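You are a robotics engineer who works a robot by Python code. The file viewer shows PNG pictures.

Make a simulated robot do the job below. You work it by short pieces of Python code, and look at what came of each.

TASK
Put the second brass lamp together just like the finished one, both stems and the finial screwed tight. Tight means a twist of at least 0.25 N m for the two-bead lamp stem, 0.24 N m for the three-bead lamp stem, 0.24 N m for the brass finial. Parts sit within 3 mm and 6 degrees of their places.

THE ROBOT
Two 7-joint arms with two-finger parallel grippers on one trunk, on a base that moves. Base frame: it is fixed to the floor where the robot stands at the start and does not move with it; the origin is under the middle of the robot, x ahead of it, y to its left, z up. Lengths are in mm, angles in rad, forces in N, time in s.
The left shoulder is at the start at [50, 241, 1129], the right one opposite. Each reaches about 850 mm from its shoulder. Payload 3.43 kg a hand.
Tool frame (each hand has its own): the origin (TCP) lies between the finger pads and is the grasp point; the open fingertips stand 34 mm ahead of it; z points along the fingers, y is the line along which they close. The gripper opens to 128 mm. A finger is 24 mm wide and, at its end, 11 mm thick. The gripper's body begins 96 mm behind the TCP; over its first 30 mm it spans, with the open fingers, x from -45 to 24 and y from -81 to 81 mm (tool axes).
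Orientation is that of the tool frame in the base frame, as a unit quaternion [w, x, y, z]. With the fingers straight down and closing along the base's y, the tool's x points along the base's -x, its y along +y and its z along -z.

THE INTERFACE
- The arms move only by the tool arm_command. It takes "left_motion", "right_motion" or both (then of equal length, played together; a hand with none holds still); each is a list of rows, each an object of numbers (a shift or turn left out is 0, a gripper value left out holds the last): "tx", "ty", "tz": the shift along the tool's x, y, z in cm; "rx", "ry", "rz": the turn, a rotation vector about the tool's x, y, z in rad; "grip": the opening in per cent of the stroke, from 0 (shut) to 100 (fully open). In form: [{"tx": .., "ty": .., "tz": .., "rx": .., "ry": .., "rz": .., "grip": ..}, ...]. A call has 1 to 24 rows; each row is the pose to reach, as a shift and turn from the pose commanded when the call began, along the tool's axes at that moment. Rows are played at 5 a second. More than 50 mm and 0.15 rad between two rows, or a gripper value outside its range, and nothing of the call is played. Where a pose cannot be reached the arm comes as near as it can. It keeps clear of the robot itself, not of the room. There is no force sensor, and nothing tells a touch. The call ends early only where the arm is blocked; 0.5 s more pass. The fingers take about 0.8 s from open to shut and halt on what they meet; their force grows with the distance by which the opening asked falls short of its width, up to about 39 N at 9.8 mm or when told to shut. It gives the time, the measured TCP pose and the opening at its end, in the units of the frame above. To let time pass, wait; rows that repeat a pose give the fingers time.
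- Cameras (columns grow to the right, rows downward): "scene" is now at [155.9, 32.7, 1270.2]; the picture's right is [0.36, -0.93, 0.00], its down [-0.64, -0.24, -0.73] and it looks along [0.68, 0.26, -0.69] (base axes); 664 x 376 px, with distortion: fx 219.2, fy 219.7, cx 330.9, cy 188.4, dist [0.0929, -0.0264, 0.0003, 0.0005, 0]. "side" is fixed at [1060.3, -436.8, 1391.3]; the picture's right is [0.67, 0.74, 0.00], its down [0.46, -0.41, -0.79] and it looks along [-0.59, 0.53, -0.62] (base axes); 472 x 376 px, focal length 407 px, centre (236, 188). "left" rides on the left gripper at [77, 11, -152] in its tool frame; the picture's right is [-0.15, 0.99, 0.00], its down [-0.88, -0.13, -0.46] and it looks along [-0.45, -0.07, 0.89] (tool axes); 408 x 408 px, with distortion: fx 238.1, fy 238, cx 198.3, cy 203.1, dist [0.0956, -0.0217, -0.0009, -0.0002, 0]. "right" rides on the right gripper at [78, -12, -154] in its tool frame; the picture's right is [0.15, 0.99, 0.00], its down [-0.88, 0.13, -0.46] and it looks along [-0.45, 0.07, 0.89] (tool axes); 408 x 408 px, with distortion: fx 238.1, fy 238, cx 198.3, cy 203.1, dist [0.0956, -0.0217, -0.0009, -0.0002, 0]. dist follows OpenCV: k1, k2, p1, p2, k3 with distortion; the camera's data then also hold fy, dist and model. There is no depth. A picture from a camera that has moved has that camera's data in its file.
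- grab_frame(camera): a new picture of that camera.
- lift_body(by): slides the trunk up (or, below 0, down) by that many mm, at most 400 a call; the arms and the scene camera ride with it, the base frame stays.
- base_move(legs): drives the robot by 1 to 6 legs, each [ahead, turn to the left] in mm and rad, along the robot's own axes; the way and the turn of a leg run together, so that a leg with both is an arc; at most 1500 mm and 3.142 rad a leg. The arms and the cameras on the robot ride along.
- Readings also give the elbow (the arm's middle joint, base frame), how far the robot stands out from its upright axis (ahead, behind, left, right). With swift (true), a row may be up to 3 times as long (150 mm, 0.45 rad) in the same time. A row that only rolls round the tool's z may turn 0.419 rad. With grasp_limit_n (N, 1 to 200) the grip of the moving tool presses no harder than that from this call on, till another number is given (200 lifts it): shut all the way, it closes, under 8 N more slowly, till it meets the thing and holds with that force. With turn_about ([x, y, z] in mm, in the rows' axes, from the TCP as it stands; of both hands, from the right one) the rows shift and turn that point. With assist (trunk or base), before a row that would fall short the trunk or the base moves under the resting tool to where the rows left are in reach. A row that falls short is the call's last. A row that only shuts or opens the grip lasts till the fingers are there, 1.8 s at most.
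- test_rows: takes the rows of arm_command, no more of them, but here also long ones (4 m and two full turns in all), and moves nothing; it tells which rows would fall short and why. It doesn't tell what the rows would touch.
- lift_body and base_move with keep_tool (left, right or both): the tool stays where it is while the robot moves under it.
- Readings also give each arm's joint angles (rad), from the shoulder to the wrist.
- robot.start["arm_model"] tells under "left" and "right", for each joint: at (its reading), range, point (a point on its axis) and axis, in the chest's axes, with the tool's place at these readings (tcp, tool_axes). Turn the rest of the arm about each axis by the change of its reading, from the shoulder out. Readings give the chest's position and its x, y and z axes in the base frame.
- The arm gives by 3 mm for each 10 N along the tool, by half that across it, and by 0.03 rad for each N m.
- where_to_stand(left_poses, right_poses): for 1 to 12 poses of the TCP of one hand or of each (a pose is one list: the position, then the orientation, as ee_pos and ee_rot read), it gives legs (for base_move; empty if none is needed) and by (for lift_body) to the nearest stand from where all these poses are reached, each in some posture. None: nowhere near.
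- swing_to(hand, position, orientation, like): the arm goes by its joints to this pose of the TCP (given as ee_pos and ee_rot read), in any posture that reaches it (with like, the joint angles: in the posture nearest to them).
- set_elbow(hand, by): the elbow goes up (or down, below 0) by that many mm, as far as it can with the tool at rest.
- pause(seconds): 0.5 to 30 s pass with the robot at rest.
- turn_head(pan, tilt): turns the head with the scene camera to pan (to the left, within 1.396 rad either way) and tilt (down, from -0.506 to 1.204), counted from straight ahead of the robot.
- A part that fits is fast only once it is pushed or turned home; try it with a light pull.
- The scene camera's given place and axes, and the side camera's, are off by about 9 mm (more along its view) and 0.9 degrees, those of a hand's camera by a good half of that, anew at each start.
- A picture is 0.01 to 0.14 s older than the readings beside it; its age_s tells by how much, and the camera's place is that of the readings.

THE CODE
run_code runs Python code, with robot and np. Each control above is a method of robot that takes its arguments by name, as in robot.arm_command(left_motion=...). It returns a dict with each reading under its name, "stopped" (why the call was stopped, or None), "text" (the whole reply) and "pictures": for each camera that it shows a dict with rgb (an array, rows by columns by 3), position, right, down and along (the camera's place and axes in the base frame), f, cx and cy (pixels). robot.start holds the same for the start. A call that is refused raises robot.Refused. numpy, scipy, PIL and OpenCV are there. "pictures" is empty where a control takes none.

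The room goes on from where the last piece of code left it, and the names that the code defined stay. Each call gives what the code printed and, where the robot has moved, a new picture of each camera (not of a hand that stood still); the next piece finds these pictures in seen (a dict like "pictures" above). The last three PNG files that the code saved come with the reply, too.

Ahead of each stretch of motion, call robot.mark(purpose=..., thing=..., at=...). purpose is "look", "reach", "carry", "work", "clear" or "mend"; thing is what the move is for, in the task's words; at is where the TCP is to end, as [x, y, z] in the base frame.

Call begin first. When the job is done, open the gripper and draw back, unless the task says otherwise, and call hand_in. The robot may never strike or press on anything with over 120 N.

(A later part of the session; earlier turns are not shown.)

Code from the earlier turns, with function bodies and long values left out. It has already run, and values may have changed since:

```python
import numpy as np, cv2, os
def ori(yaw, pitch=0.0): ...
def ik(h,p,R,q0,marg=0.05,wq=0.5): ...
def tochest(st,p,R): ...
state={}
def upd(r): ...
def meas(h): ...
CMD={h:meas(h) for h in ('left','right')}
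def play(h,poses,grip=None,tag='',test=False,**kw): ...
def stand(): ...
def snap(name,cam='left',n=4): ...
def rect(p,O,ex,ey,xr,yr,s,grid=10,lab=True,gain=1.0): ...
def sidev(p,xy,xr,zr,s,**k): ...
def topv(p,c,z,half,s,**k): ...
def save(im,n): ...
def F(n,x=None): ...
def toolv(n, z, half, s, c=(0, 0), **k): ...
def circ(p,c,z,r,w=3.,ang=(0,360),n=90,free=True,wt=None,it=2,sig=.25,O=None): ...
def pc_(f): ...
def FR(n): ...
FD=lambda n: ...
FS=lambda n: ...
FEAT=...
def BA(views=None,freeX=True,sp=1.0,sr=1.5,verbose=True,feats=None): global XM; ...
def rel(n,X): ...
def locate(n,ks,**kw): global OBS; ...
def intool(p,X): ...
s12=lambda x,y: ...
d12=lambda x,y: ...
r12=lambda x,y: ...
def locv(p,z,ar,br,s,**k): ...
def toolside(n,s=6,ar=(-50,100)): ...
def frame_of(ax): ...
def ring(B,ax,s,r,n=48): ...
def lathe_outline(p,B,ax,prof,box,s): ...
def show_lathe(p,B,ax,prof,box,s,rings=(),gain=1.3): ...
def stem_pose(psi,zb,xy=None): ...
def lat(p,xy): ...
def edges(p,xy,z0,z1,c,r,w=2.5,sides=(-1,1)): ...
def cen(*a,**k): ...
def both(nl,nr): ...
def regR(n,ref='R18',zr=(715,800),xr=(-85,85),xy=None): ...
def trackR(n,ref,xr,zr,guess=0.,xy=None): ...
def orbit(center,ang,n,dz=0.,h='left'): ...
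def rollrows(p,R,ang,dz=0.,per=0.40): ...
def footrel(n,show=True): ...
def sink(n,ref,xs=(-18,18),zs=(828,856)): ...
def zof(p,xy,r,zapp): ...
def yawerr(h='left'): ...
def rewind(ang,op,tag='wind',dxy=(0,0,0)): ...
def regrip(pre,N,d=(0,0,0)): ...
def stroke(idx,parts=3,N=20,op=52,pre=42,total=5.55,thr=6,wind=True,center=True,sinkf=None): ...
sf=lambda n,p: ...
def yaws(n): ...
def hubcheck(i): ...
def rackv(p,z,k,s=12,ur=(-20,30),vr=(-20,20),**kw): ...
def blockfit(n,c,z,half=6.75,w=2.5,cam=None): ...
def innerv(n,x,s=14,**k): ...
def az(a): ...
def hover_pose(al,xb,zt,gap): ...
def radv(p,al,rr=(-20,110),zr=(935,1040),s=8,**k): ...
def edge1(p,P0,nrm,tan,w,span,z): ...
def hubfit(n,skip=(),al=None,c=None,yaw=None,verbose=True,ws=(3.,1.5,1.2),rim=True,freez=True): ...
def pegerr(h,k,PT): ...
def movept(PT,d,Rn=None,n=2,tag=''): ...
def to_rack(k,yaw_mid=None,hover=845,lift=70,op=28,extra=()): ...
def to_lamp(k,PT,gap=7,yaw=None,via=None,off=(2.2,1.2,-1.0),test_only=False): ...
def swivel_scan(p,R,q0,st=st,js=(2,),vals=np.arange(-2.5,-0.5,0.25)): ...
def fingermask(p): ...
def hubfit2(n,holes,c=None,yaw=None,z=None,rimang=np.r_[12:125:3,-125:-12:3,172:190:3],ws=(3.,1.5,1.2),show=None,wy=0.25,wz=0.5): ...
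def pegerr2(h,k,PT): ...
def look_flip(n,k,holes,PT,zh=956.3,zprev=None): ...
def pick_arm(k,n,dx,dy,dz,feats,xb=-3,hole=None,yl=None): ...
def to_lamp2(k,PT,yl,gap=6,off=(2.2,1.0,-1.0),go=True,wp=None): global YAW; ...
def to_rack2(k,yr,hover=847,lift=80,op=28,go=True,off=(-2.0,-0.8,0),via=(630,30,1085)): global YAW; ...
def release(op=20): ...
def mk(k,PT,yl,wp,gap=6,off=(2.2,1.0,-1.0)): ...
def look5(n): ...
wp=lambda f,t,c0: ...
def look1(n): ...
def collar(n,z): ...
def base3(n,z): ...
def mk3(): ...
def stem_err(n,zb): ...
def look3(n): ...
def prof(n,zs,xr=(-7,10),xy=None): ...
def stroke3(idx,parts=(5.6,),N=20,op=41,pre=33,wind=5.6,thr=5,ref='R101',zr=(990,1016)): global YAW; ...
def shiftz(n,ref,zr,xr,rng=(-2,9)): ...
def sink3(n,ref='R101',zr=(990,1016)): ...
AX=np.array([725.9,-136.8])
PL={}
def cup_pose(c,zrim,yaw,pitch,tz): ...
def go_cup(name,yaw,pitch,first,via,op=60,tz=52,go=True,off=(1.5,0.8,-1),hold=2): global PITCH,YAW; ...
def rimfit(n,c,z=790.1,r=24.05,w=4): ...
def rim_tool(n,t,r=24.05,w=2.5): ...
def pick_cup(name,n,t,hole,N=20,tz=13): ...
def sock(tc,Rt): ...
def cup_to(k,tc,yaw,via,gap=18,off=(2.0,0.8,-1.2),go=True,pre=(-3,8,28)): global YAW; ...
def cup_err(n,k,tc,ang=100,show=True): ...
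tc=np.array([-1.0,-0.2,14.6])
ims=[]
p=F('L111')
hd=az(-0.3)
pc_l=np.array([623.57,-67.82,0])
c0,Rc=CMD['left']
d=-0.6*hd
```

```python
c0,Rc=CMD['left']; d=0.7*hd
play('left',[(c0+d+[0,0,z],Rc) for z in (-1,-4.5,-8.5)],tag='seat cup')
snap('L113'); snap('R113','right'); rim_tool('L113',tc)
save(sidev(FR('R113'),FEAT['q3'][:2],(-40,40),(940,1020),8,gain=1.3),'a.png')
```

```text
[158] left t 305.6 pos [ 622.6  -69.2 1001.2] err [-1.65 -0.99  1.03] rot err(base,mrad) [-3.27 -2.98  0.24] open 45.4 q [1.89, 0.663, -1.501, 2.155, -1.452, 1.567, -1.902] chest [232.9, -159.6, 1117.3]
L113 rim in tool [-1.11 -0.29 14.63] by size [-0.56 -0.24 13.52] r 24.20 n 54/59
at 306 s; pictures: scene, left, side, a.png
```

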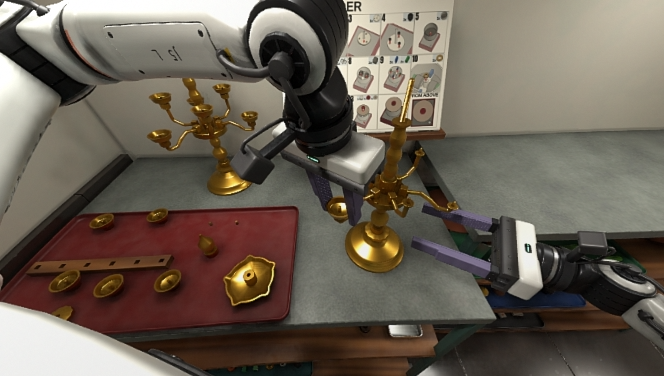

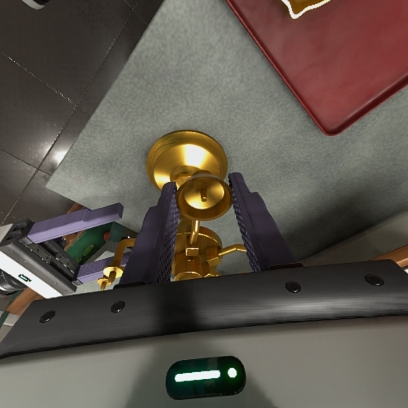

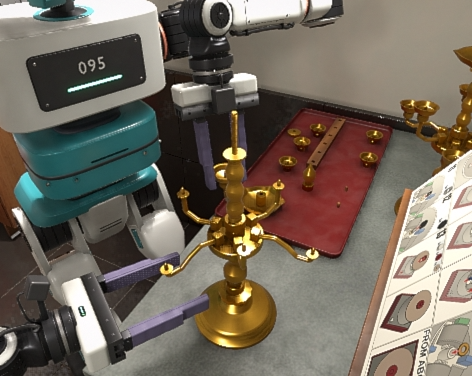

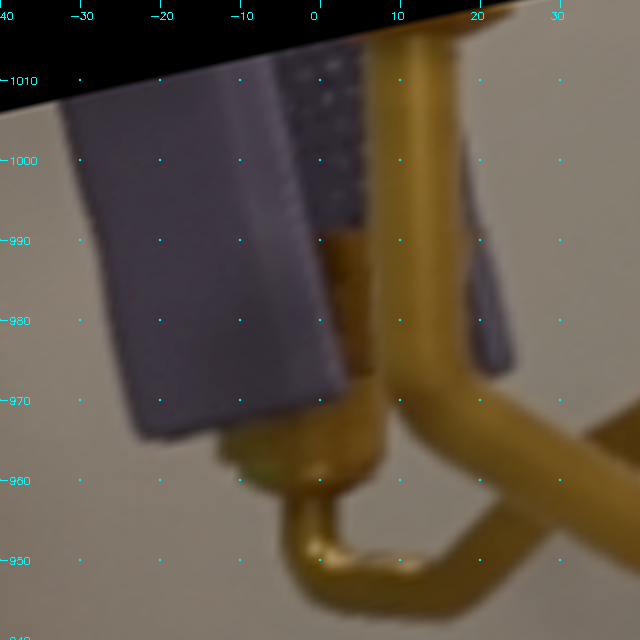

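```python
CH=28.7
for k in range(6):
    FEAT['q%d'%k][2]=(1007.8,958.6)[k%2]
    FEAT['q%d'%k][:2]=list(np.mean([c for _,c,_,_ in PL[k]],0))
def release_cup(push=2.0,op=60):
    c0,Rc=CMD['left']
    if push: play('left',[(c0+[0,0,-push],Rc)],tag='home')
    robot.mark(purpose='clear',thing='lamp cup',at=list(c0+Rc@[0,0,-50]))
    play('left',[(c0+[0,0,-push*0.5],Rc),(c0,Rc)],grip=[op,op],tag='release cup')
release_cup()
snap('R114','right'); save(sidev(FR('R114'),FEAT['q3'][:2],(-40,40),(940,1020),8,gain=1.3),'b.png')
c0,Rc=CMD['left']
go_cup('cE',0.37,0.25,c0+Rc@[0,0,-42],[([605,60,1020],0.4),([585,300,920],0.85)])
snap('L115'); snap('R115','right'); snap('S115','scene')
save(sidev(FR('R115'),FEAT['q3'][:2],(-40,40),(940,1020),8,gain=1.3),'a.png')
f,ta,tb=rimfit('L115',FEAT['cE'][:2])
```

```text
[159] left t 306.1 pos [ 622.5  -68.7 1000.6] err [-1.75 -0.49  2.43] rot err(base,mrad) [-1.65 -7.24 -1.4 ] open 45.4 q [1.888, 0.665, -1.503, 2.157, -1.456, 1.566, -1.901] chest [232.6, -159.6, 1117.3]
[160] left t 307.0 pos [ 621.1  -68.8 1001.2] err [-3.15 -0.59  1.03] rot err(base,mrad) [-3.32 -4.98 -1.68] open 60.7 q [1.89, 0.667, -1.501, 2.159, -1.452, 1.567, -1.901] chest [232.8, -159.6, 1117.3]
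16 every row is in reach
[161] left t 311.1 pos [604.7 435.1 841.9] err [-1.72 -0.7   2.42] rot err(base,mrad) [-1.8   2.97 -5.32] open 60.7 q [1.627, 1.794, -1.749, 1.735, -1.689, 1.218, -2.779] chest [233.2, -159.7, 1114.4]
L115 rim (617.24, 439.99) z 790.1 r 23.94 n 82/90 rms 0.20 | by size [617.84 440.19 789.24] | tool (z fixed) [-0.4   0.17 53.52] (by size) [-0.8   0.14 54.51]
at 311 s; pictures: scene, left, side, b.png, a.png
```

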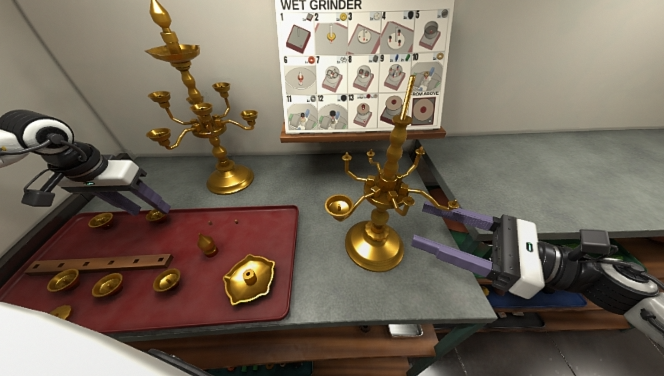

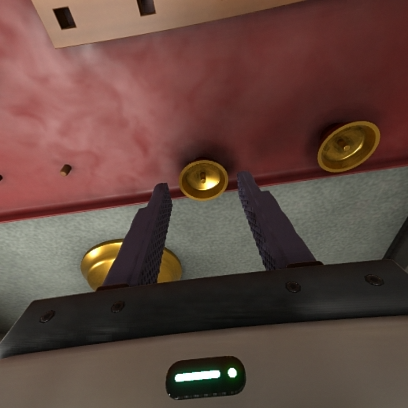

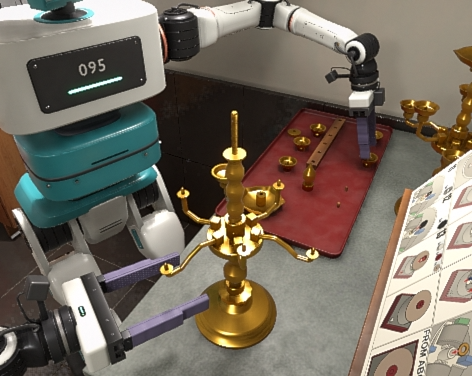

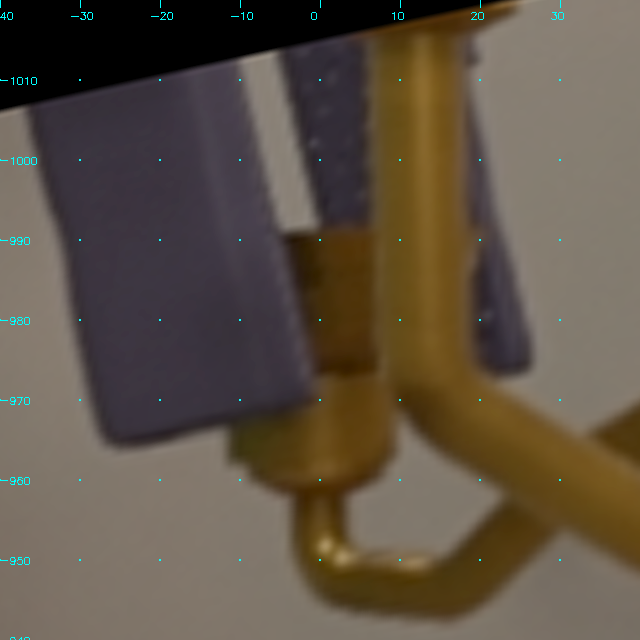

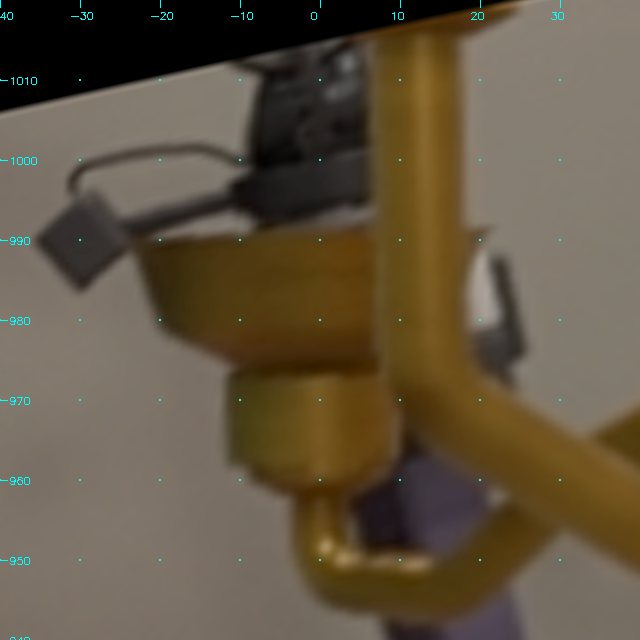

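```python
tc=pick_cup('cE',116,(ta+tb)/2,4)
_,tb_=rim_tool('L116l',tc); tc=(tc+tb_)/2; print(tc)
cup_to(4,tc,0.45,[([610,200,960],0.4),([605,-20,1075],0.85)],pre=(-6,10,26))
snap('L117'); snap('R117','right'); rim_tool('L117',tc); e=cup_err('L117',4,tc)
```

```text
[162] left t 312.4 pos [614.3 439.7 800. ] err [-1.87 -0.14  0.15] rot err(base,mrad) [-1.15 -3.22 -1.2 ] open 56.5 q [1.56, 1.733, -1.829, 1.663, -1.686, 1.065, -2.768] chest [233.2, -159.7, 1114.4]
L116 rim in tool [ 0.83 -1.14 10.01] by size [ 0.67 -1.15 10.33] r 24.01 n 56/59
[163] left t 313.6 pos [615.6 438.6 800.9] err [-0.8  -0.63  1.05] rot err(base,mrad) [-2.37  0.59  2.8 ] open 46.4 q [1.559, 1.728, -1.827, 1.663, -1.686, 1.072, -2.761] chest [233.3, -159.7, 1114.4]
L116g rim in tool [ 1.05 -0.18  9.75] by size [ 0.4  -0.24 11.04] r 23.87 n 56/59
[164] left t 315.4 pos [616.3 439.7 824.4] err [-0.1   0.47  0.55] rot err(base,mrad) [-2.37  0.59  2.8 ] open 46.4 q [1.576, 1.744, -1.768, 1.677, -1.681, 1.148, -2.772] chest [233.3, -159.7, 1114.4]
L116l rim in tool [ 1.04 -0.15  9.75] by size [ 0.29 -0.22 11.24] r 23.84 n 58/59
L116l rim in tool [ 1.04 -0.15  9.75] by size [ 0.29 -0.22 11.24] r 23.84 n 58/59
[ 0.67 -0.19 10.49]
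20 every row is in reach
[165] left t 319.7 pos [ 647.4 -178.2 1073.8] err [-2.24 -3.69 -0.83] rot err(base,mrad) [-1.73  2.93 -5.05] open 46.4 q [2.1, 0.145, -1.553, 1.595, -1.276, 1.735, -1.215] chest [233.2, -159.7, 1114.5]
L117 rim in tool [ 0.76 -0.22 10.47] by size [ 0.46 -0.25 11.07] r 23.97 n 45/59
L117 plate (650.21, -174.46) z 1007.8 r 8.65 n 34/50 rms 0.22 socket - pin top [-1.   -3.1  15.96]
at 320 s; pictures: scene, left, side, a.png, b.png
```

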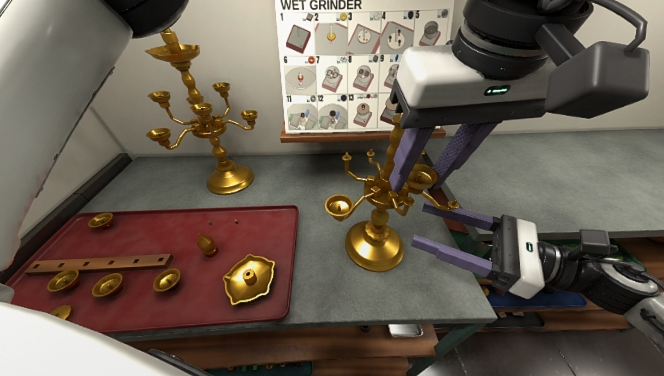

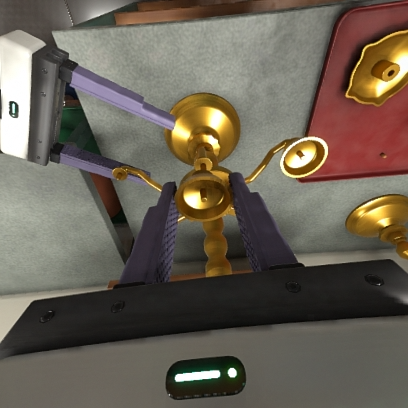

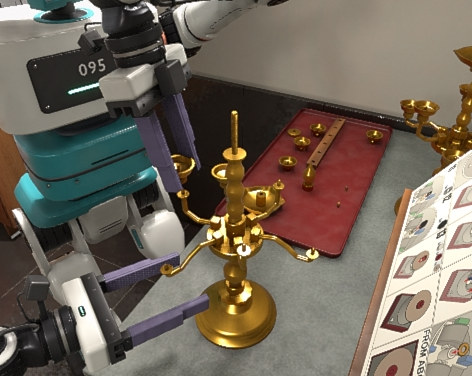

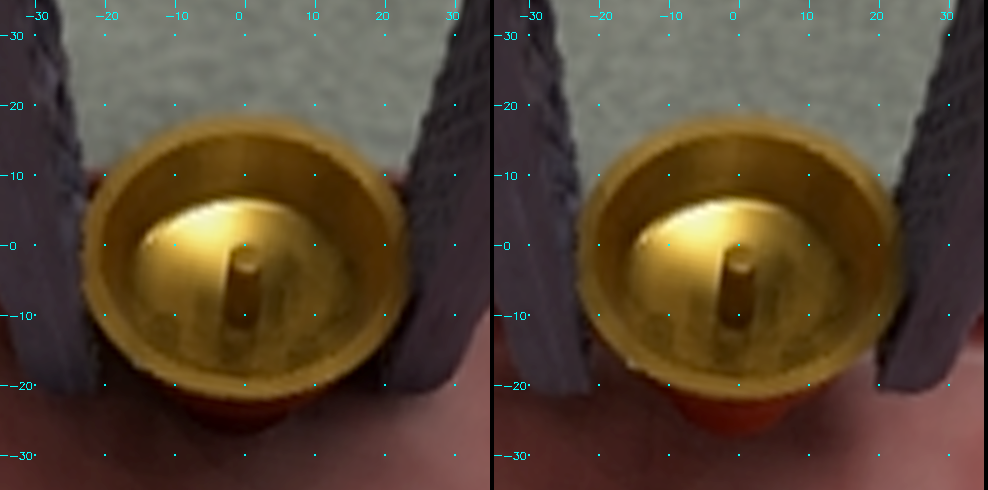

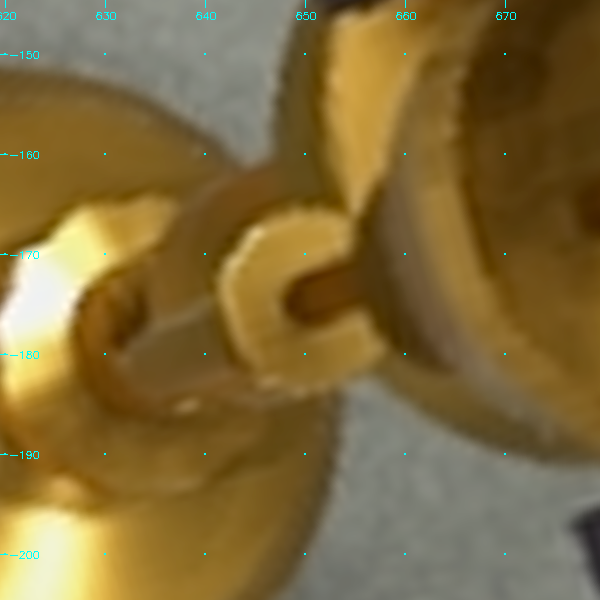

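```python
def marks(n,ks,shift=np.zeros(2)):
    """circle fits of cups (k<0 rim) or plates on the lamp; returns centres minus tcp"""
    p=F(n); out={}
    for k,kind in ks:
        q=FEAT['q%d'%k]; z,r,w=(q[2]+CH,24.05,4.) if kind=='cup' else (q[2],8.65,3.5)
        try:
            f=circ(p,np.array(q[:2])+shift,z,r,w,free=False); f=circ(p,f['c'],z,r,1.3,free=True)
            C=p['position']; Y=C+(np.r_[f['c'],z]-C)*r/f['r']
            print(n,k,kind,pc_(f),'by size',Y); out[k]=np.r_[f['c'],z]-p['tcp']
        except Exception as ex: print('fail',k)
    return out
m0=marks('L117',[(3,'cup'),(5,'plate')])
c0,Rc=CMD['left']; d=np.array([0.7,2.2,0])
play('left',[(c0+d*0.8+[0,0,-7],Rc),(c0+d+[0,0,-12],Rc),(c0+d+[0,0,-14],Rc)],tag='to pin tip')
snap('L118'); m1=marks('L118',[(3,'cup'),(5,'plate')]); rim_tool('L118',tc)
for k in m1: print(k,'hand moved',m0[k]-m1[k],'-> err',e+m0[k]-m1[k])
e1=cup_err('L118',4,tc,ang=70)
```

```text
L117 3 cup (626.41, -68.84) z 987.3 r 24.25 n 85/90 rms 0.28 by size [625.63 -70.15 989.16]
L117 5 plate (718.78, -257.01) z 958.6 r 8.91 n 73/90 rms 0.29 by size [ 713.36 -256.05  965.88]
[166] left t 320.5 pos [ 646.3 -172.8 1061.5] err [-4.04 -0.49  0.87] rot err(base,mrad) [-1.73  2.93 -5.05] open 46.4 q [2.08, 0.162, -1.566, 1.635, -1.293, 1.714, -1.197] chest [233.3, -159.7, 1114.5]
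L118 3 cup (627.51, -69.04) z 987.3 r 23.13 n 57/90 rms 0.27 by size [631.33 -63.06 978.95]
L118 5 plate (719.02, -255.73) z 958.6 r 8.96 n 69/90 rms 0.29 by size [ 712.62 -254.46  966.73]
L118 rim in tool [ 0.71 -0.27 10.48] by size [ 0.43 -0.29 11.06] r 23.97 n 47/59
3 hand moved [ -2.19   5.6  -12.3 ] -> err [-3.19  2.5   3.66]
5 hand moved [ -1.35   4.11 -12.3 ] -> err [-2.34  1.01  3.66]
L118 plate (650.04, -173.01) z 1007.8 r 8.65 n 24/35 rms 0.29 socket - pin top [-1.94  0.85  3.66]
at 321 s; pictures: scene, left, side, b.png
```

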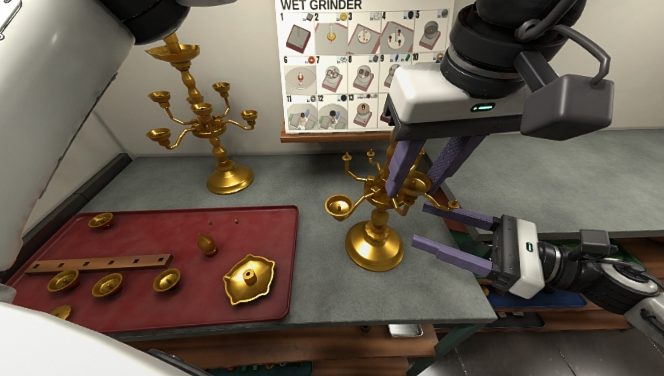

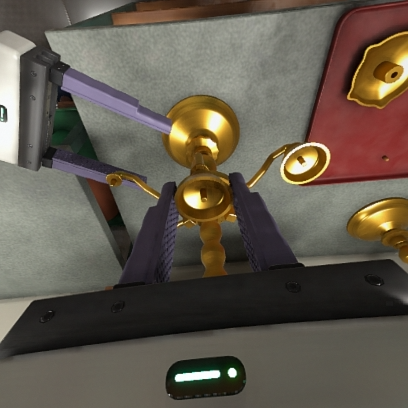

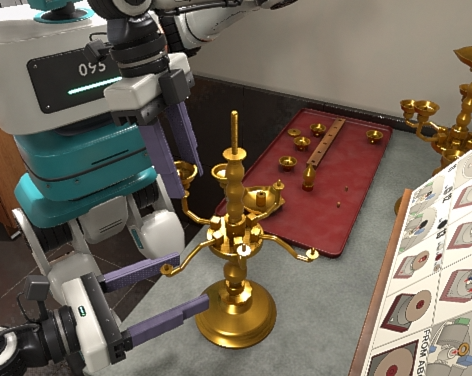

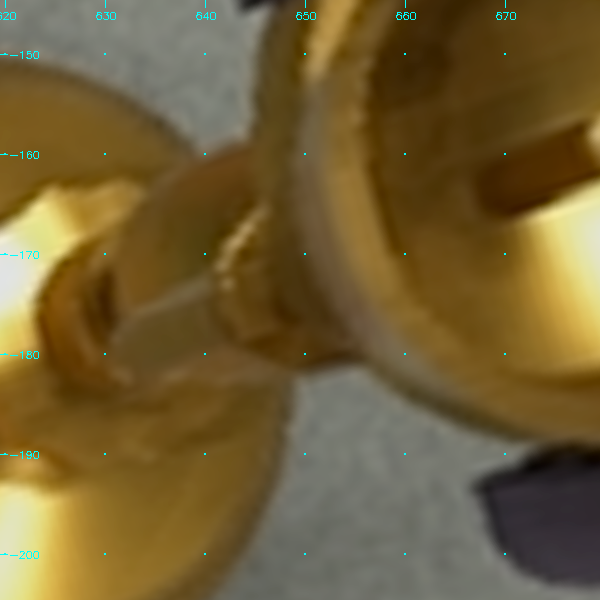

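```python
c0,Rc=CMD['left']; d=np.array([1.4,-0.4,0])
play('left',[(c0+d+[0,0,-1.5],Rc),(c0+d+[0,0,-4.5],Rc),(c0+d+[0,0,-8],Rc)],tag='onto pin')
snap('L119'); m2=marks('L119',[(3,'cup'),(5,'plate')]); rim_tool('L119',tc)
for k in m2: print(k,'hand moved',m1[k]-m2[k],'-> err',e1+m1[k]-m2[k])
save([toolv('L118',tc[2],35,7,gain=1.2),toolv('L119',tc[2],35,7,gain=1.2)],'b.png')
snap('D119','side'); snap('R119','right')
save([sidev(FD('D119'),FEAT['q4'][:2],(-40,40),(970,1070),6),sidev(FR('R119'),FEAT['q4'][:2],(-40,40),(970,1070),6)],'a.png')
```

```text
[167] left t 321.4 pos [ 649.6 -173.1 1054.6] err [-2.14 -0.39  1.97] rot err(base,mrad) [-1.73  2.93 -5.05] open 46.4 q [2.066, 0.161, -1.576, 1.637, -1.307, 1.702, -1.197] chest [233.3, -159.7, 1114.5]
L119 3 cup (625.09, -66.67) z 987.3 r 23.13 n 60/90 rms 0.26 by size [628.69 -60.58 979.23]
L119 5 plate (719.63, -255.84) z 958.6 r 8.98 n 59/90 rms 0.33 by size [ 712.79 -254.47  967.14]
L119 rim in tool [ 1.39 -0.05 10.31] by size [2.74 0.08 7.6 ] r 24.44 n 38/59
3 hand moved [ 5.71 -2.68 -6.9 ] -> err [ 3.78 -1.82 -3.24]
5 hand moved [ 2.7  -0.19 -6.9 ] -> err [ 0.76  0.66 -3.24]
at 321 s; pictures: scene, left, side, b.png, a.png
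```

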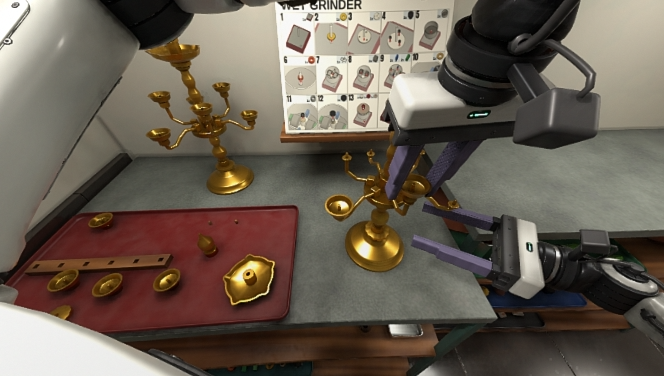

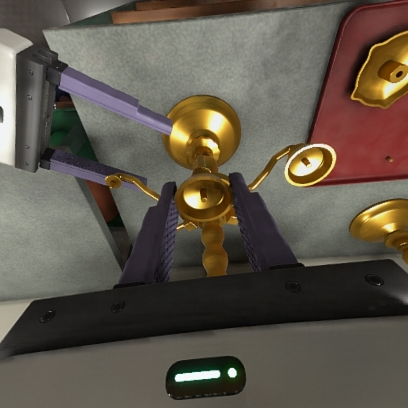

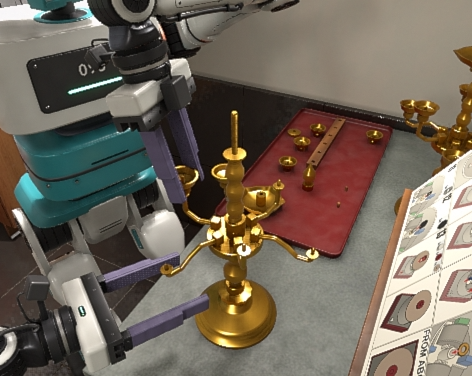

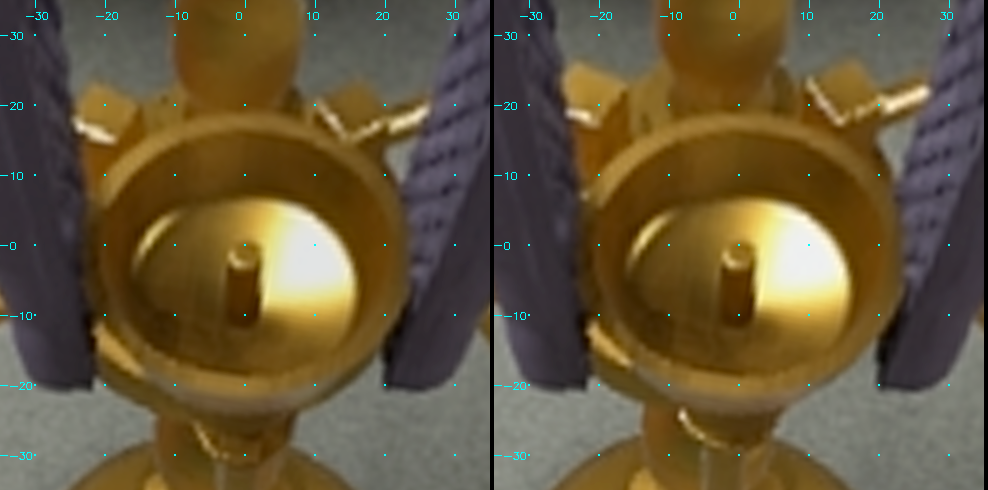

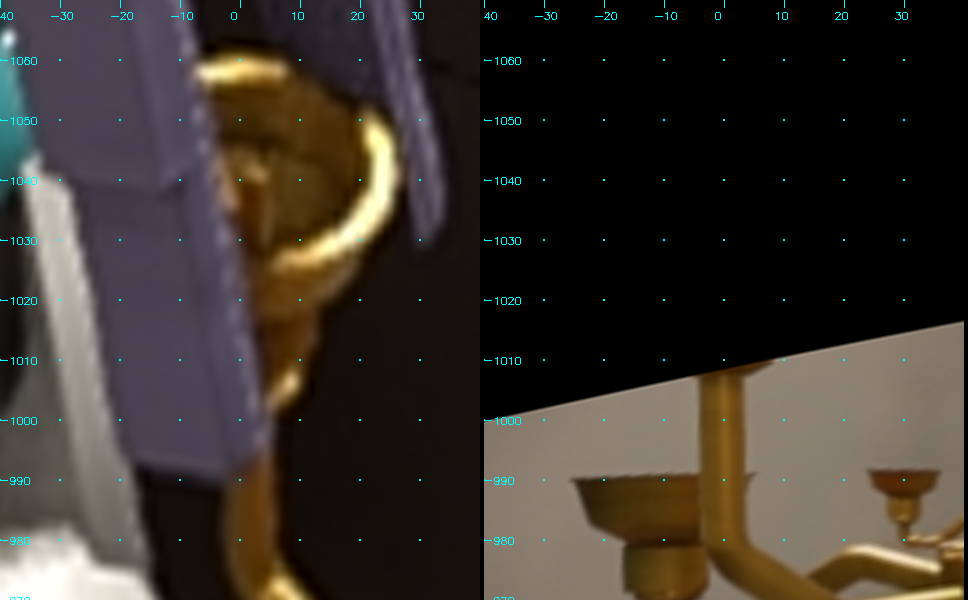

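```python
c0,Rc=CMD['left']; d=np.array([-0.3,-0.3,0])
play('left',[(c0+d+[0,0,-4],Rc),(c0+d+[0,0,-7.5],Rc)],tag='seat cup')
snap('L120'); m3=marks('L120',[(3,'cup'),(5,'plate')]); rim_tool('L120',tc)
for k in m3: print(k,'hand moved',m1[k]-m3[k],'-> err',e1+m1[k]-m3[k])
save([toolv('L119',tc[2],35,7,gain=1.2),toolv('L120',tc[2],35,7,gain=1.2)],'b.png')
snap('D120','side'); snap('R120','right')
save([sidev(FD('D120'),FEAT['q4'][:2],(-40,40),(970,1070),6),sidev(FR('R120'),FEAT['q4'][:2],(-40,40),(970,1070),6)],'a.png')
```

```text
[168] left t 322.2 pos [ 648.1 -174.4 1047.6] err [-3.34 -1.39  2.47] rot err(base,mrad) [-3.22  0.55 -5.35] open 46.4 q [2.059, 0.159, -1.581, 1.648, -1.316, 1.693, -1.187] chest [232.8, -159.7, 1114.6]
L120 3 cup (623.50, -66.70) z 987.3 r 23.20 n 43/90 rms 0.30 by size [626.79 -61.09 980.19]
L120 5 plate (719.27, -255.56) z 958.6 r 8.45 n 55/90 rms 0.17 by size [ 723.77 -256.42  953.19]
L120 rim in tool [ 0.76 -0.11 10.47] by size [ 0.56 -0.12 10.88] r 23.99 n 46/59
3 hand moved [  5.81  -3.94 -13.9 ] -> err [  3.87  -3.09 -10.24]
5 hand moved [  1.56  -1.77 -13.9 ] -> err [ -0.38  -0.91 -10.24]
at 322 s; pictures: scene, left, side, b.png, a.png
```

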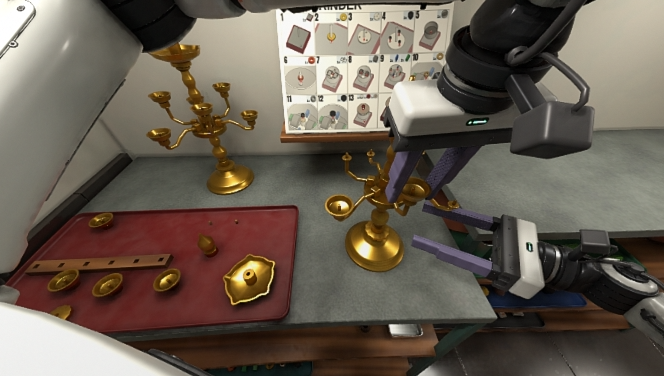

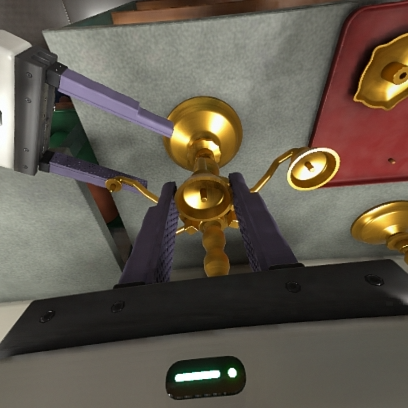

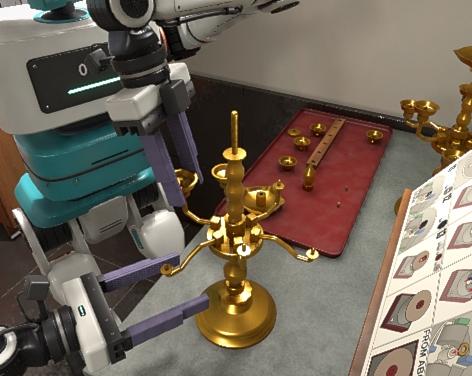

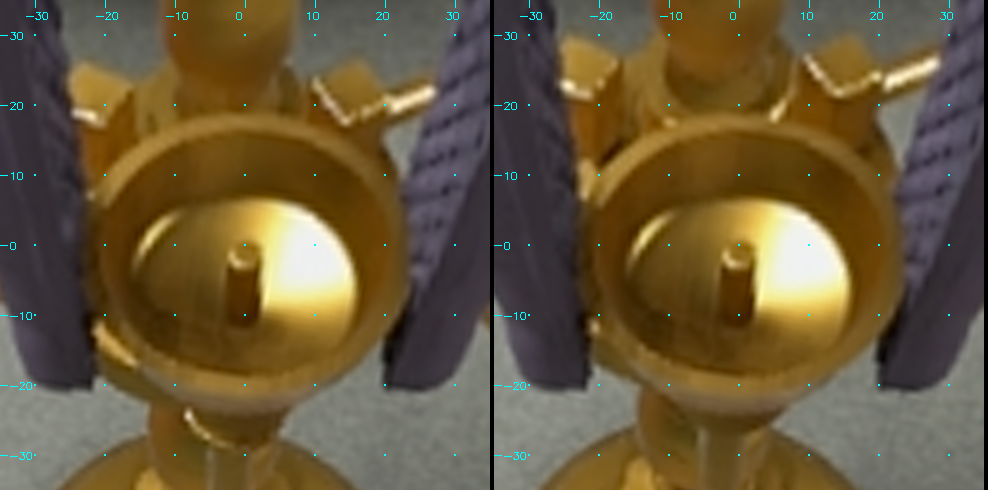

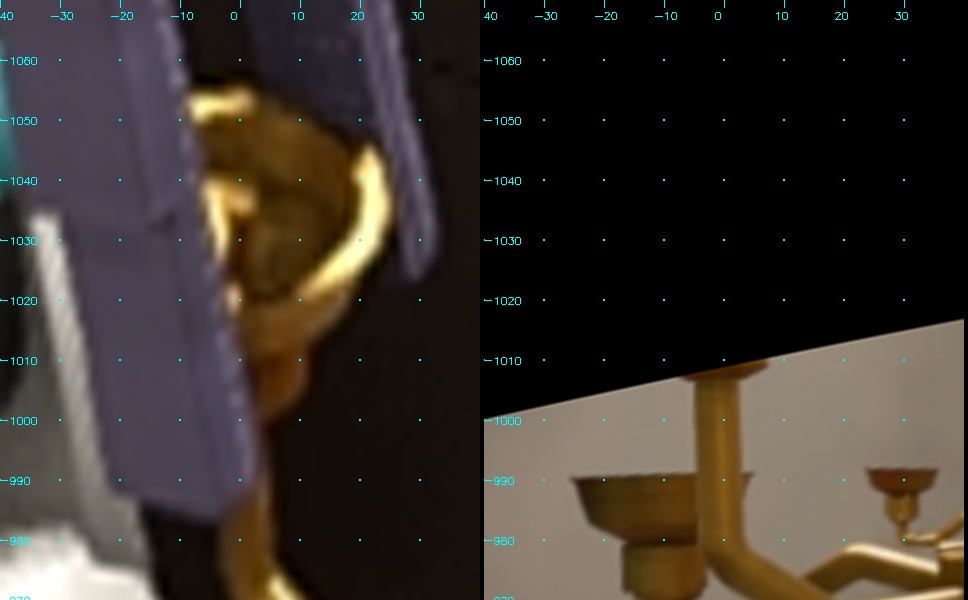

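```python
q0=np.array([2.0,0.25,-1.6,1.3,-1.2,1.7,0]); st=stand(); print(st)
for k,yaws in ((5,(0.9,1.5)),(0,(2.0,2.6)),(1,(3.0,3.6,4.2)),(2,(4.7,4.2,-0.75))):
    for yw in yaws:
        for pt in (0.,0.25):
            R=ori(yw,pt); P=np.array(FEAT['q%d'%k][:3])+[0,0,CH+45]-R@[0,0,13]
            qq=q0.copy(); qq[6]=yw-2.0
            q,e_=ik('left',*tochest(st,P,R),qq); print(k,yw,pt,np.round(q,2),round(e_,1))
qt=np.array([1.75,2.0,-1.9,1.9,-1.7,1.45,0])
for nm,yaws in (('cA',(0.9,1.5)),('cB',(2.0,2.6)),('cC',(3.5,)),('cF',(4.2,4.7))):
    for yw in yaws:
        for pt in (0.,0.25):
            P,R=cup_pose(FEAT[nm],790,yw,pt,52); qq=qt.copy(); qq[6]=yw-3.0
            q,e_=ik('left',*tochest(st,P,R),qq); print(nm,yw,pt,np.round(q,2),round(e_,1))
```

```text
(232.8, -159.7, np.float64(-0.03450700968092253), 1114.6)
5 0.9 0.0 [ 1.96 -0.17 -1.62  0.88 -1.2   1.73 -1.14] 0.0
5 0.9 0.25 [ 2.02 -0.28 -1.7   0.88 -1.3   1.77 -1.09] 0.0
5 1.5 0.0 [ 1.96 -0.17 -1.62  0.88 -1.2   1.73 -0.54] 0.0
5 1.5 0.25 [ 1.93 -0.35 -1.57  0.67 -1.41  1.93 -0.6 ] 8.9
0 2.0 0.0 [ 1.98 -0.28 -1.66  0.26 -1.26  1.89 -0.53] 0.0
0 2.0 0.25 [ 2.   -0.35 -1.85  0.25 -1.2   1.96 -0.54] 30.5
0 2.6 0.0 [ 1.98 -0.28 -1.66  0.26 -1.26  1.89  0.07] 0.0
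0 2.6 0.25 [ 2.   -0.35 -2.21  0.18 -0.74  1.96  0.  ] 37.9
1 3.0 0.0 [ 1.9   0.07 -1.69  0.65 -1.29  1.78  0.48] 0.0
1 3.0 0.25 [ 1.87 -0.17 -1.98  0.13 -1.03  1.96  0.21] 24.7
1 3.6 0.0 [ 1.9   0.07 -1.69  0.65 -1.29  1.78  1.08] 0.0
1 3.6 0.25 [ 1.84 -0.12 -1.66  0.13 -1.23  1.95  0.81] 15.0
1 4.2 0.0 [ 1.9   0.07 -1.69  0.65 -1.29  1.78  1.68] 0.0
1 4.2 0.25 [ 1.84  0.06 -1.59  0.43 -1.19  1.83  1.54] 0.0
2 4.7 0.0 [ 2.04  0.41 -1.6   1.31 -1.19  1.83  2.54] 0.0
2 4.7 0.25 [ 1.97  0.57 -1.51  1.4  -1.12  1.7   2.51] 0.0
2 4.2 0.0 [ 2.04  0.41 -1.6   1.31 -1.19  1.83  2.04] 0.0
2 4.2 0.25 [ 1.96  0.49 -1.52  1.24 -1.07  1.81  1.96] 0.0
2 -0.75 0.0 [ 2.04  0.41 -1.6   1.31 -1.19  1.83 -2.91] 0.0
2 -0.75 0.25 [ 2.03  0.61 -1.54  1.59 -1.26  1.61 -2.83] 0.0
cA 0.9 0.0 [ 1.76  1.95 -1.87  2.36 -1.7   1.54 -1.79] 0.0
cA 0.9 0.25 [ 2.01  1.99 -2.11  2.46 -1.94  1.62 -1.7 ] 25.8
cA 1.5 0.0 [ 1.76  1.95 -1.87  2.36 -1.7   1.54 -1.19] 0.0
cA 1.5 0.25 [ 1.87  1.78 -2.05  2.46 -1.91  1.67 -0.9 ] 10.4
cB 2.0 0.0 [ 1.72  2.17 -1.78  2.14 -1.69  1.55 -1.13] 0.0
cB 2.0 0.25 [ 1.68  2.04 -1.82  2.28 -1.9   1.66 -0.85] 0.0
cB 2.6 0.0 [ 1.72  2.17 -1.78  2.14 -1.69  1.55 -0.53] 0.0
cB 2.6 0.25 [ 1.7   1.94 -1.82  2.12 -1.76  1.72 -0.32] 0.0
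cC 3.5 0.0 [ 1.72  2.17 -1.74  1.81 -1.66  1.55  0.04] 0.0
cC 3.5 0.25 [ 1.73  1.93 -1.8   1.58 -1.61  1.74  0.05] 0.0
cF 4.2 0.0 [ 1.77  1.61 -1.89  1.06 -1.52  1.46  0.54] 0.0
cF 4.2 0.25 [ 1.44  1.15 -1.77  0.13 -1.25  1.71  0.07] 4.9
cF 4.7 0.0 [ 1.77  1.61 -1.89  1.06 -1.52  1.46  1.04] 0.0
cF 4.7 0.25 [ 1.4   1.24 -1.62  0.21 -1.24  1.69  0.55] 0.1
at 322 s; pictures: none, as the robot has not moved
```

```python
st=(st[0],st[1],st[2],st[3]+90)
for k,yaws in ((5,(1.0,1.5)),(0,(2.0,2.6)),(1,(3.6,4.2)),(2,(4.7,))):
    for yw in yaws:
        for pt in (0.,0.25):
            R=ori(yw,pt); P=np.array(FEAT['q%d'%k][:3])+[0,0,CH+45]-R@[0,0,13]
            qq=q0.copy(); qq[6]=yw-2.0
            q,e_=ik('left',*tochest(st,P,R),qq); print(k,yw,pt,np.round(q,2),round(e_,1))
for nm,yaws in (('cA',(1.0,1.5)),('cB',(2.0,2.6)),('cC',(3.5,)),('cF',(0.4,2.0,4.7)),('sd',(0.4,2.0))):
    for yw in yaws:
        for pt in (0.,0.25):
            P,R=cup_pose(FEAT[nm],790,yw,pt,12); qq=qt.copy(); qq[6]=yw-3.0
            q,e_=ik('left',*tochest(st,P,R),qq); print(nm,yw,pt,np.round(q,2),round(e_,1))
for z in (1150,1200,1250):
    q,e_=ik('left',*tochest(st,np.r_[AX,z],ori(2.)),q0); print(z,np.round(q,2),round(e_,1))
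print(state['trunk travel left (down, up)'])
```

```text
5 1.0 0.0 [ 1.82 -0.12 -1.69  1.04 -1.28  1.57 -0.97] 0.0
5 1.0 0.25 [ 1.87 -0.27 -1.78  0.98 -1.36  1.65 -0.91] 0.0
5 1.5 0.0 [ 1.82 -0.12 -1.69  1.04 -1.28  1.57 -0.47] 0.0
5 1.5 0.25 [ 1.73 -0.35 -1.58  0.73 -1.55  1.86 -0.54] 0.4
0 2.0 0.0 [ 1.85 -0.08 -1.69  0.73 -1.28  1.69 -0.3 ] 0.0
0 2.0 0.25 [ 1.79 -0.35 -1.57  0.29 -1.56  1.92 -0.49] 14.8
0 2.6 0.0 [ 1.85 -0.08 -1.69  0.73 -1.28  1.69  0.3 ] 0.0
0 2.6 0.25 [ 1.79 -0.35 -1.57  0.18 -1.45  1.93  0.03] 21.6
1 3.6 0.0 [ 1.78  0.16 -1.73  0.85 -1.33  1.61  1.17] 0.0
1 3.6 0.25 [ 1.69 -0.12 -1.68  0.13 -1.26  1.84  0.78] 3.8
1 4.2 0.0 [ 1.78  0.16 -1.73  0.85 -1.33  1.61  1.77] 0.0
1 4.2 0.25 [ 1.71  0.19 -1.62  0.69 -1.21  1.65  1.62] 0.0
2 4.7 0.0 [ 1.92  0.48 -1.67  1.49 -1.27  1.66  2.6 ] 0.0
2 4.7 0.25 [ 1.84  0.65 -1.59  1.56 -1.21  1.52  2.53] 0.0
cA 1.0 0.0 [ 1.61  1.76 -2.25  2.19 -1.99  1.07 -1.57] 0.0
cA 1.0 0.25 [ 1.58  1.72 -2.36  2.35 -2.45  1.13 -1.19] 0.0
cA 1.5 0.0 [ 1.61  1.76 -2.25  2.19 -1.99  1.07 -1.07] 0.0
cA 1.5 0.25 [ 1.47  1.59 -2.21  2.3  -2.3   1.23 -0.67] 0.0
cB 2.0 0.0 [ 1.7   2.05 -2.22  1.99 -1.87  1.11 -1.08] 0.0
cB 2.0 0.25 [ 1.61  1.88 -2.25  2.09 -2.12  1.22 -0.71] 0.0
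cB 2.6 0.0 [ 1.7   2.05 -2.22  1.99 -1.87  1.11 -0.48] 0.0
cB 2.6 0.25 [ 1.59  1.8  -2.2   1.97 -1.9   1.26 -0.24] 0.0
cC 3.5 0.0 [ 1.77  2.07 -2.19  1.67 -1.72  1.14  0.05] 0.0
cC 3.5 0.25 [ 1.7   1.82 -2.24  1.46 -1.53  1.28  0.04] 0.0
cF 0.4 0.0 [ 0.06  1.52 -0.58  1.18 -1.57  1.02 -2.95] 37.9
cF 0.4 0.25 [ 1.59  1.69 -2.2   1.34 -1.57  0.71 -2.95] 23.2
cF 2.0 0.0 [ 1.29  1.43 -1.97  0.86 -1.12  1.05 -1.78] 0.0
cF 2.0 0.25 [ 1.42  1.44 -2.06  1.1  -1.56  1.03 -1.38] 0.0
cF 4.7 0.0 [ 1.29  1.43 -1.97  0.86 -1.12  1.05  0.92] 0.0
cF 4.7 0.25 [ 1.05  1.11 -2.25  0.13 -0.32  1.42  0.46] 8.9
sd 0.4 0.0 [ 1.52  2.2  -2.13  1.91 -1.76  1.01 -2.95] 0.0
sd 0.4 0.25 [ 1.48  2.37 -2.18  2.01 -1.89  0.69 -2.95] 0.0
sd 2.0 0.0 [ 1.69  2.27 -2.17  1.91 -1.83  1.13 -1.38] 0.0
sd 2.0 0.25 [ 1.55  2.14 -2.2   2.06 -2.14  1.14 -0.98] 0.0
1150 [ 1.99  0.21 -1.62  1.25 -1.2   1.74 -0.05] 0.0
1200 [ 2.06  0.17 -1.58  1.12 -1.16  1.84 -0.1 ] 0.0
1250 [ 2.13  0.1  -1.56  0.95 -1.14  1.94 -0.17] 0.0
[-285.0, 116.0]
at 322 s; pictures: none, as the robot has not moved
```

```python
release_cup(push=1.5)
cz=state['chest position'][2]; m_l=meas('left')[0]; m_r=meas('right')[0]
r=upd(robot.lift_body(by=90,keep_tool='right')); print(r['stopped'],r['text'][:300])
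dz=state['chest position'][2]-cz; print(dz,meas('left')[0]-m_l,meas('right')[0]-m_r,state['right_joint angles'])
CMD['left']=(CMD['left'][0]+[0,0,90],CMD['left'][1])
print(meas('left')[0]-CMD['left'][0],meas('right')[0]-CMD['right'][0])
snap('L121'); snap('D121','side'); snap('R121','right'); snap('S121','scene')
save([sidev(FD('D121'),FEAT['q4'][:2],(-40,40),(970,1070),6),sidev(F('L121'),FEAT['q4'][:2],(-40,40),(970,1070),6)],'a.png')
marks('L121',[(3,'cup'),(4,'cup'),(5,'plate')])
```

```text
[169] left t 322.7 pos [ 647.6 -174.7 1047.3] err [-3.84 -1.69  3.67] rot err(base,mrad) [-4.95 -1.88 -3.71] open 46.4 q [2.058, 0.157, -1.581, 1.649, -1.318, 1.691, -1.183] chest [232.7, -159.7, 1114.5]
[170] left t 324.1 pos [ 648.6 -173.6 1045.7] err [-2.84 -0.59  0.57] rot err(base,mrad) [-4.95 -1.88 -3.71] open 59.8 q [2.056, 0.162, -1.583, 1.656, -1.319, 1.688, -1.182] chest [233.2, -159.7, 1114.4]
None time_s: 326.2
left_ee_pos: [649.2, -173.8, 1134.7]
left_ee_rot: [0.122, -0.22, 0.968, 0.026]
left_opening: 59.8
left_joint angles: [2.065, 0.161, -1.595, 1.656, -1.312, 1.677, -1.183]
left_elbow: [564.2, 97.7, 1349.7]
right_ee_pos: [704.4, -245.7, 904.1]
right_ee_rot: [-0.438, 0.558, 0.472, 0.523]
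r
89.29999999999995 [ 0.6 -0.2 89. ] [ 0.1  0.  -0.4] [0.639, 0.771, -1.087, 1.422, -0.424, 0.866, -1.92]
[-2.24 -0.79 -0.43] [-1.51 -0.91 -0.9 ]
L121 3 cup (623.68, -67.28) z 987.3 r 23.62 n 32/90 rms 0.35 by size [625.3  -64.51 982.19]
L121 4 cup (650.42, -173.86) z 1036.5 r 24.26 n 84/90 rms 0.22 by size [ 649.43 -174.25 1038.47]
L121 5 plate (718.87, -255.27) z 958.6 r 9.15 n 62/90 rms 0.27 by size [ 708.7 -253.3  975.7]
at 326 s; pictures: scene, left, side, a.png
```

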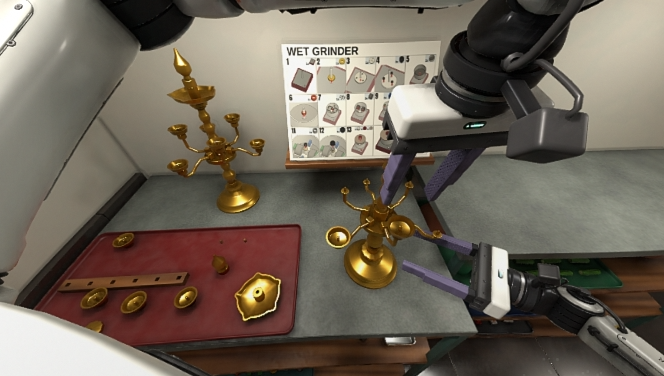

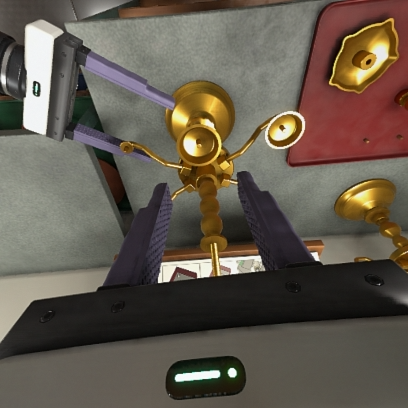

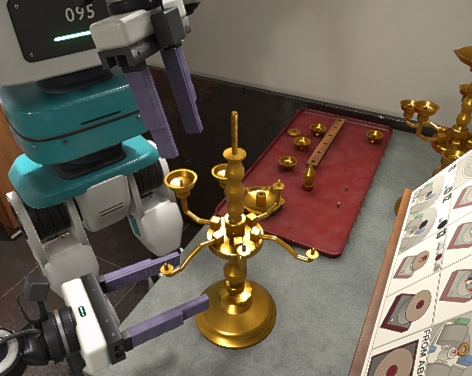

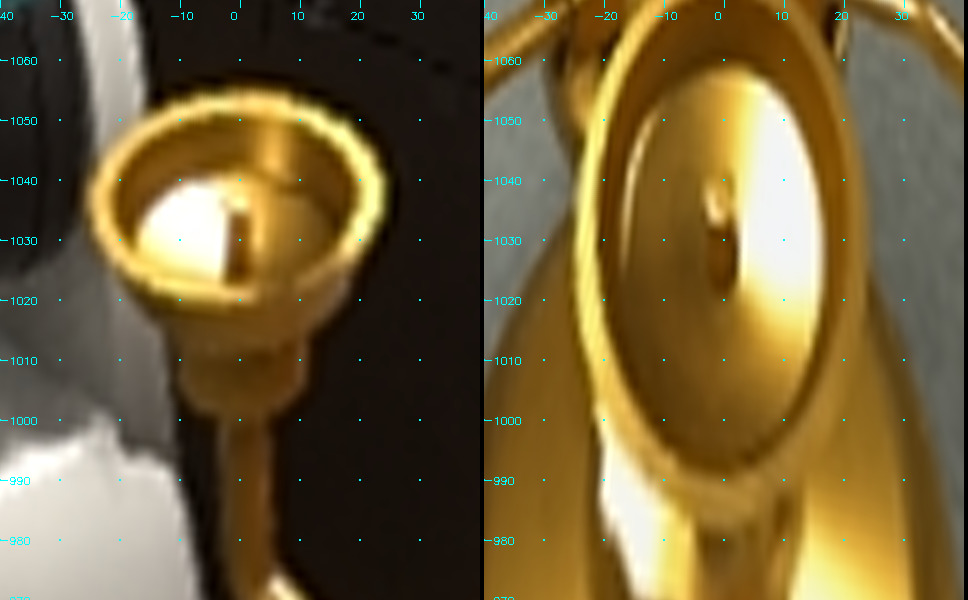

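```python
c0,Rc=CMD['left']
go_cup('cA',1.3,0.,c0+[-14,25,-5],[([590,20,1060],0.45),([515,190,935],0.88)])
snap('L122'); f,ta,tb=rimfit('L122',FEAT['cA'][:2])
assert np.abs(ta[:2]).max()<5 and abs(ta[2]-tb[2])<3
tc=pick_cup('cA',123,(ta+tb)/2,5)
_,tb_=rim_tool('L123l',tc); tc=(tc+tb_)/2; print(tc)
```

```text
15 every row is in reach
[171] left t 329.6 pos [485.3 263.1 840.6] err [-1.48 -1.7  -0.5 ] rot err(base,mrad) [-2.8   0.38 -0.2 ] open 59.8 q [1.67, 1.859, -2.15, 2.262, -1.913, 1.222, -1.337] chest [233.3, -159.9, 1203.5]
L122 rim (484.93, 264.16) z 790.1 r 24.08 n 86/90 rms 0.12 | by size [484.9  264.07 790.33] | tool (z fixed) [-1.1   0.67 50.5 ] (by size) [-1.01  0.68 50.27]
[172] left t 330.8 pos [484.7 264.4 803. ] err [-1.69 -1.27 -0.72] rot err(base,mrad) [-2.42  3.18 -1.4 ] open 58.3 q [1.562, 1.765, -2.203, 2.19, -1.974, 1.061, -1.278] chest [233.6, -159.3, 1204.7]
L123 rim in tool [ 0.68  0.52 12.9 ] by size [ 0.45  0.5  13.38] r 23.98 n 59/59
[173] left t 332.2 pos [484.  265.5 803.8] err [-1.9  -0.31  0.08] rot err(base,mrad) [-4.01  1.97 -1.4 ] open 45.3 q [1.56, 1.768, -2.203, 2.194, -1.977, 1.063, -1.276] chest [233.6, -159.3, 1204.7]
L123g rim in tool [ 0.07 -0.17 12.9 ] by size [-0.31 -0.2  13.66] r 23.95 n 59/59
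[174] left t 333.5 pos [484.2 265.7 827.5] err [-1.7  -0.11 -0.22] rot err(base,mrad) [-4.01  1.97 -0.2 ] open 45.3 q [1.574, 1.822, -2.121, 2.238, -1.929, 1.15, -1.316] chest [233.5, -159.4, 1204.7]
L123l rim in tool [ 0.05 -0.2  12.9 ] by size [-0.29 -0.23 13.59] r 23.96 n 58/59
L123l rim in tool [ 0.05 -0.2  12.9 ] by size [-0.29 -0.23 13.59] r 23.96 n 58/59
[-0.12 -0.21 13.25]
at 334 s; pictures: scene, left, side, a.png
```

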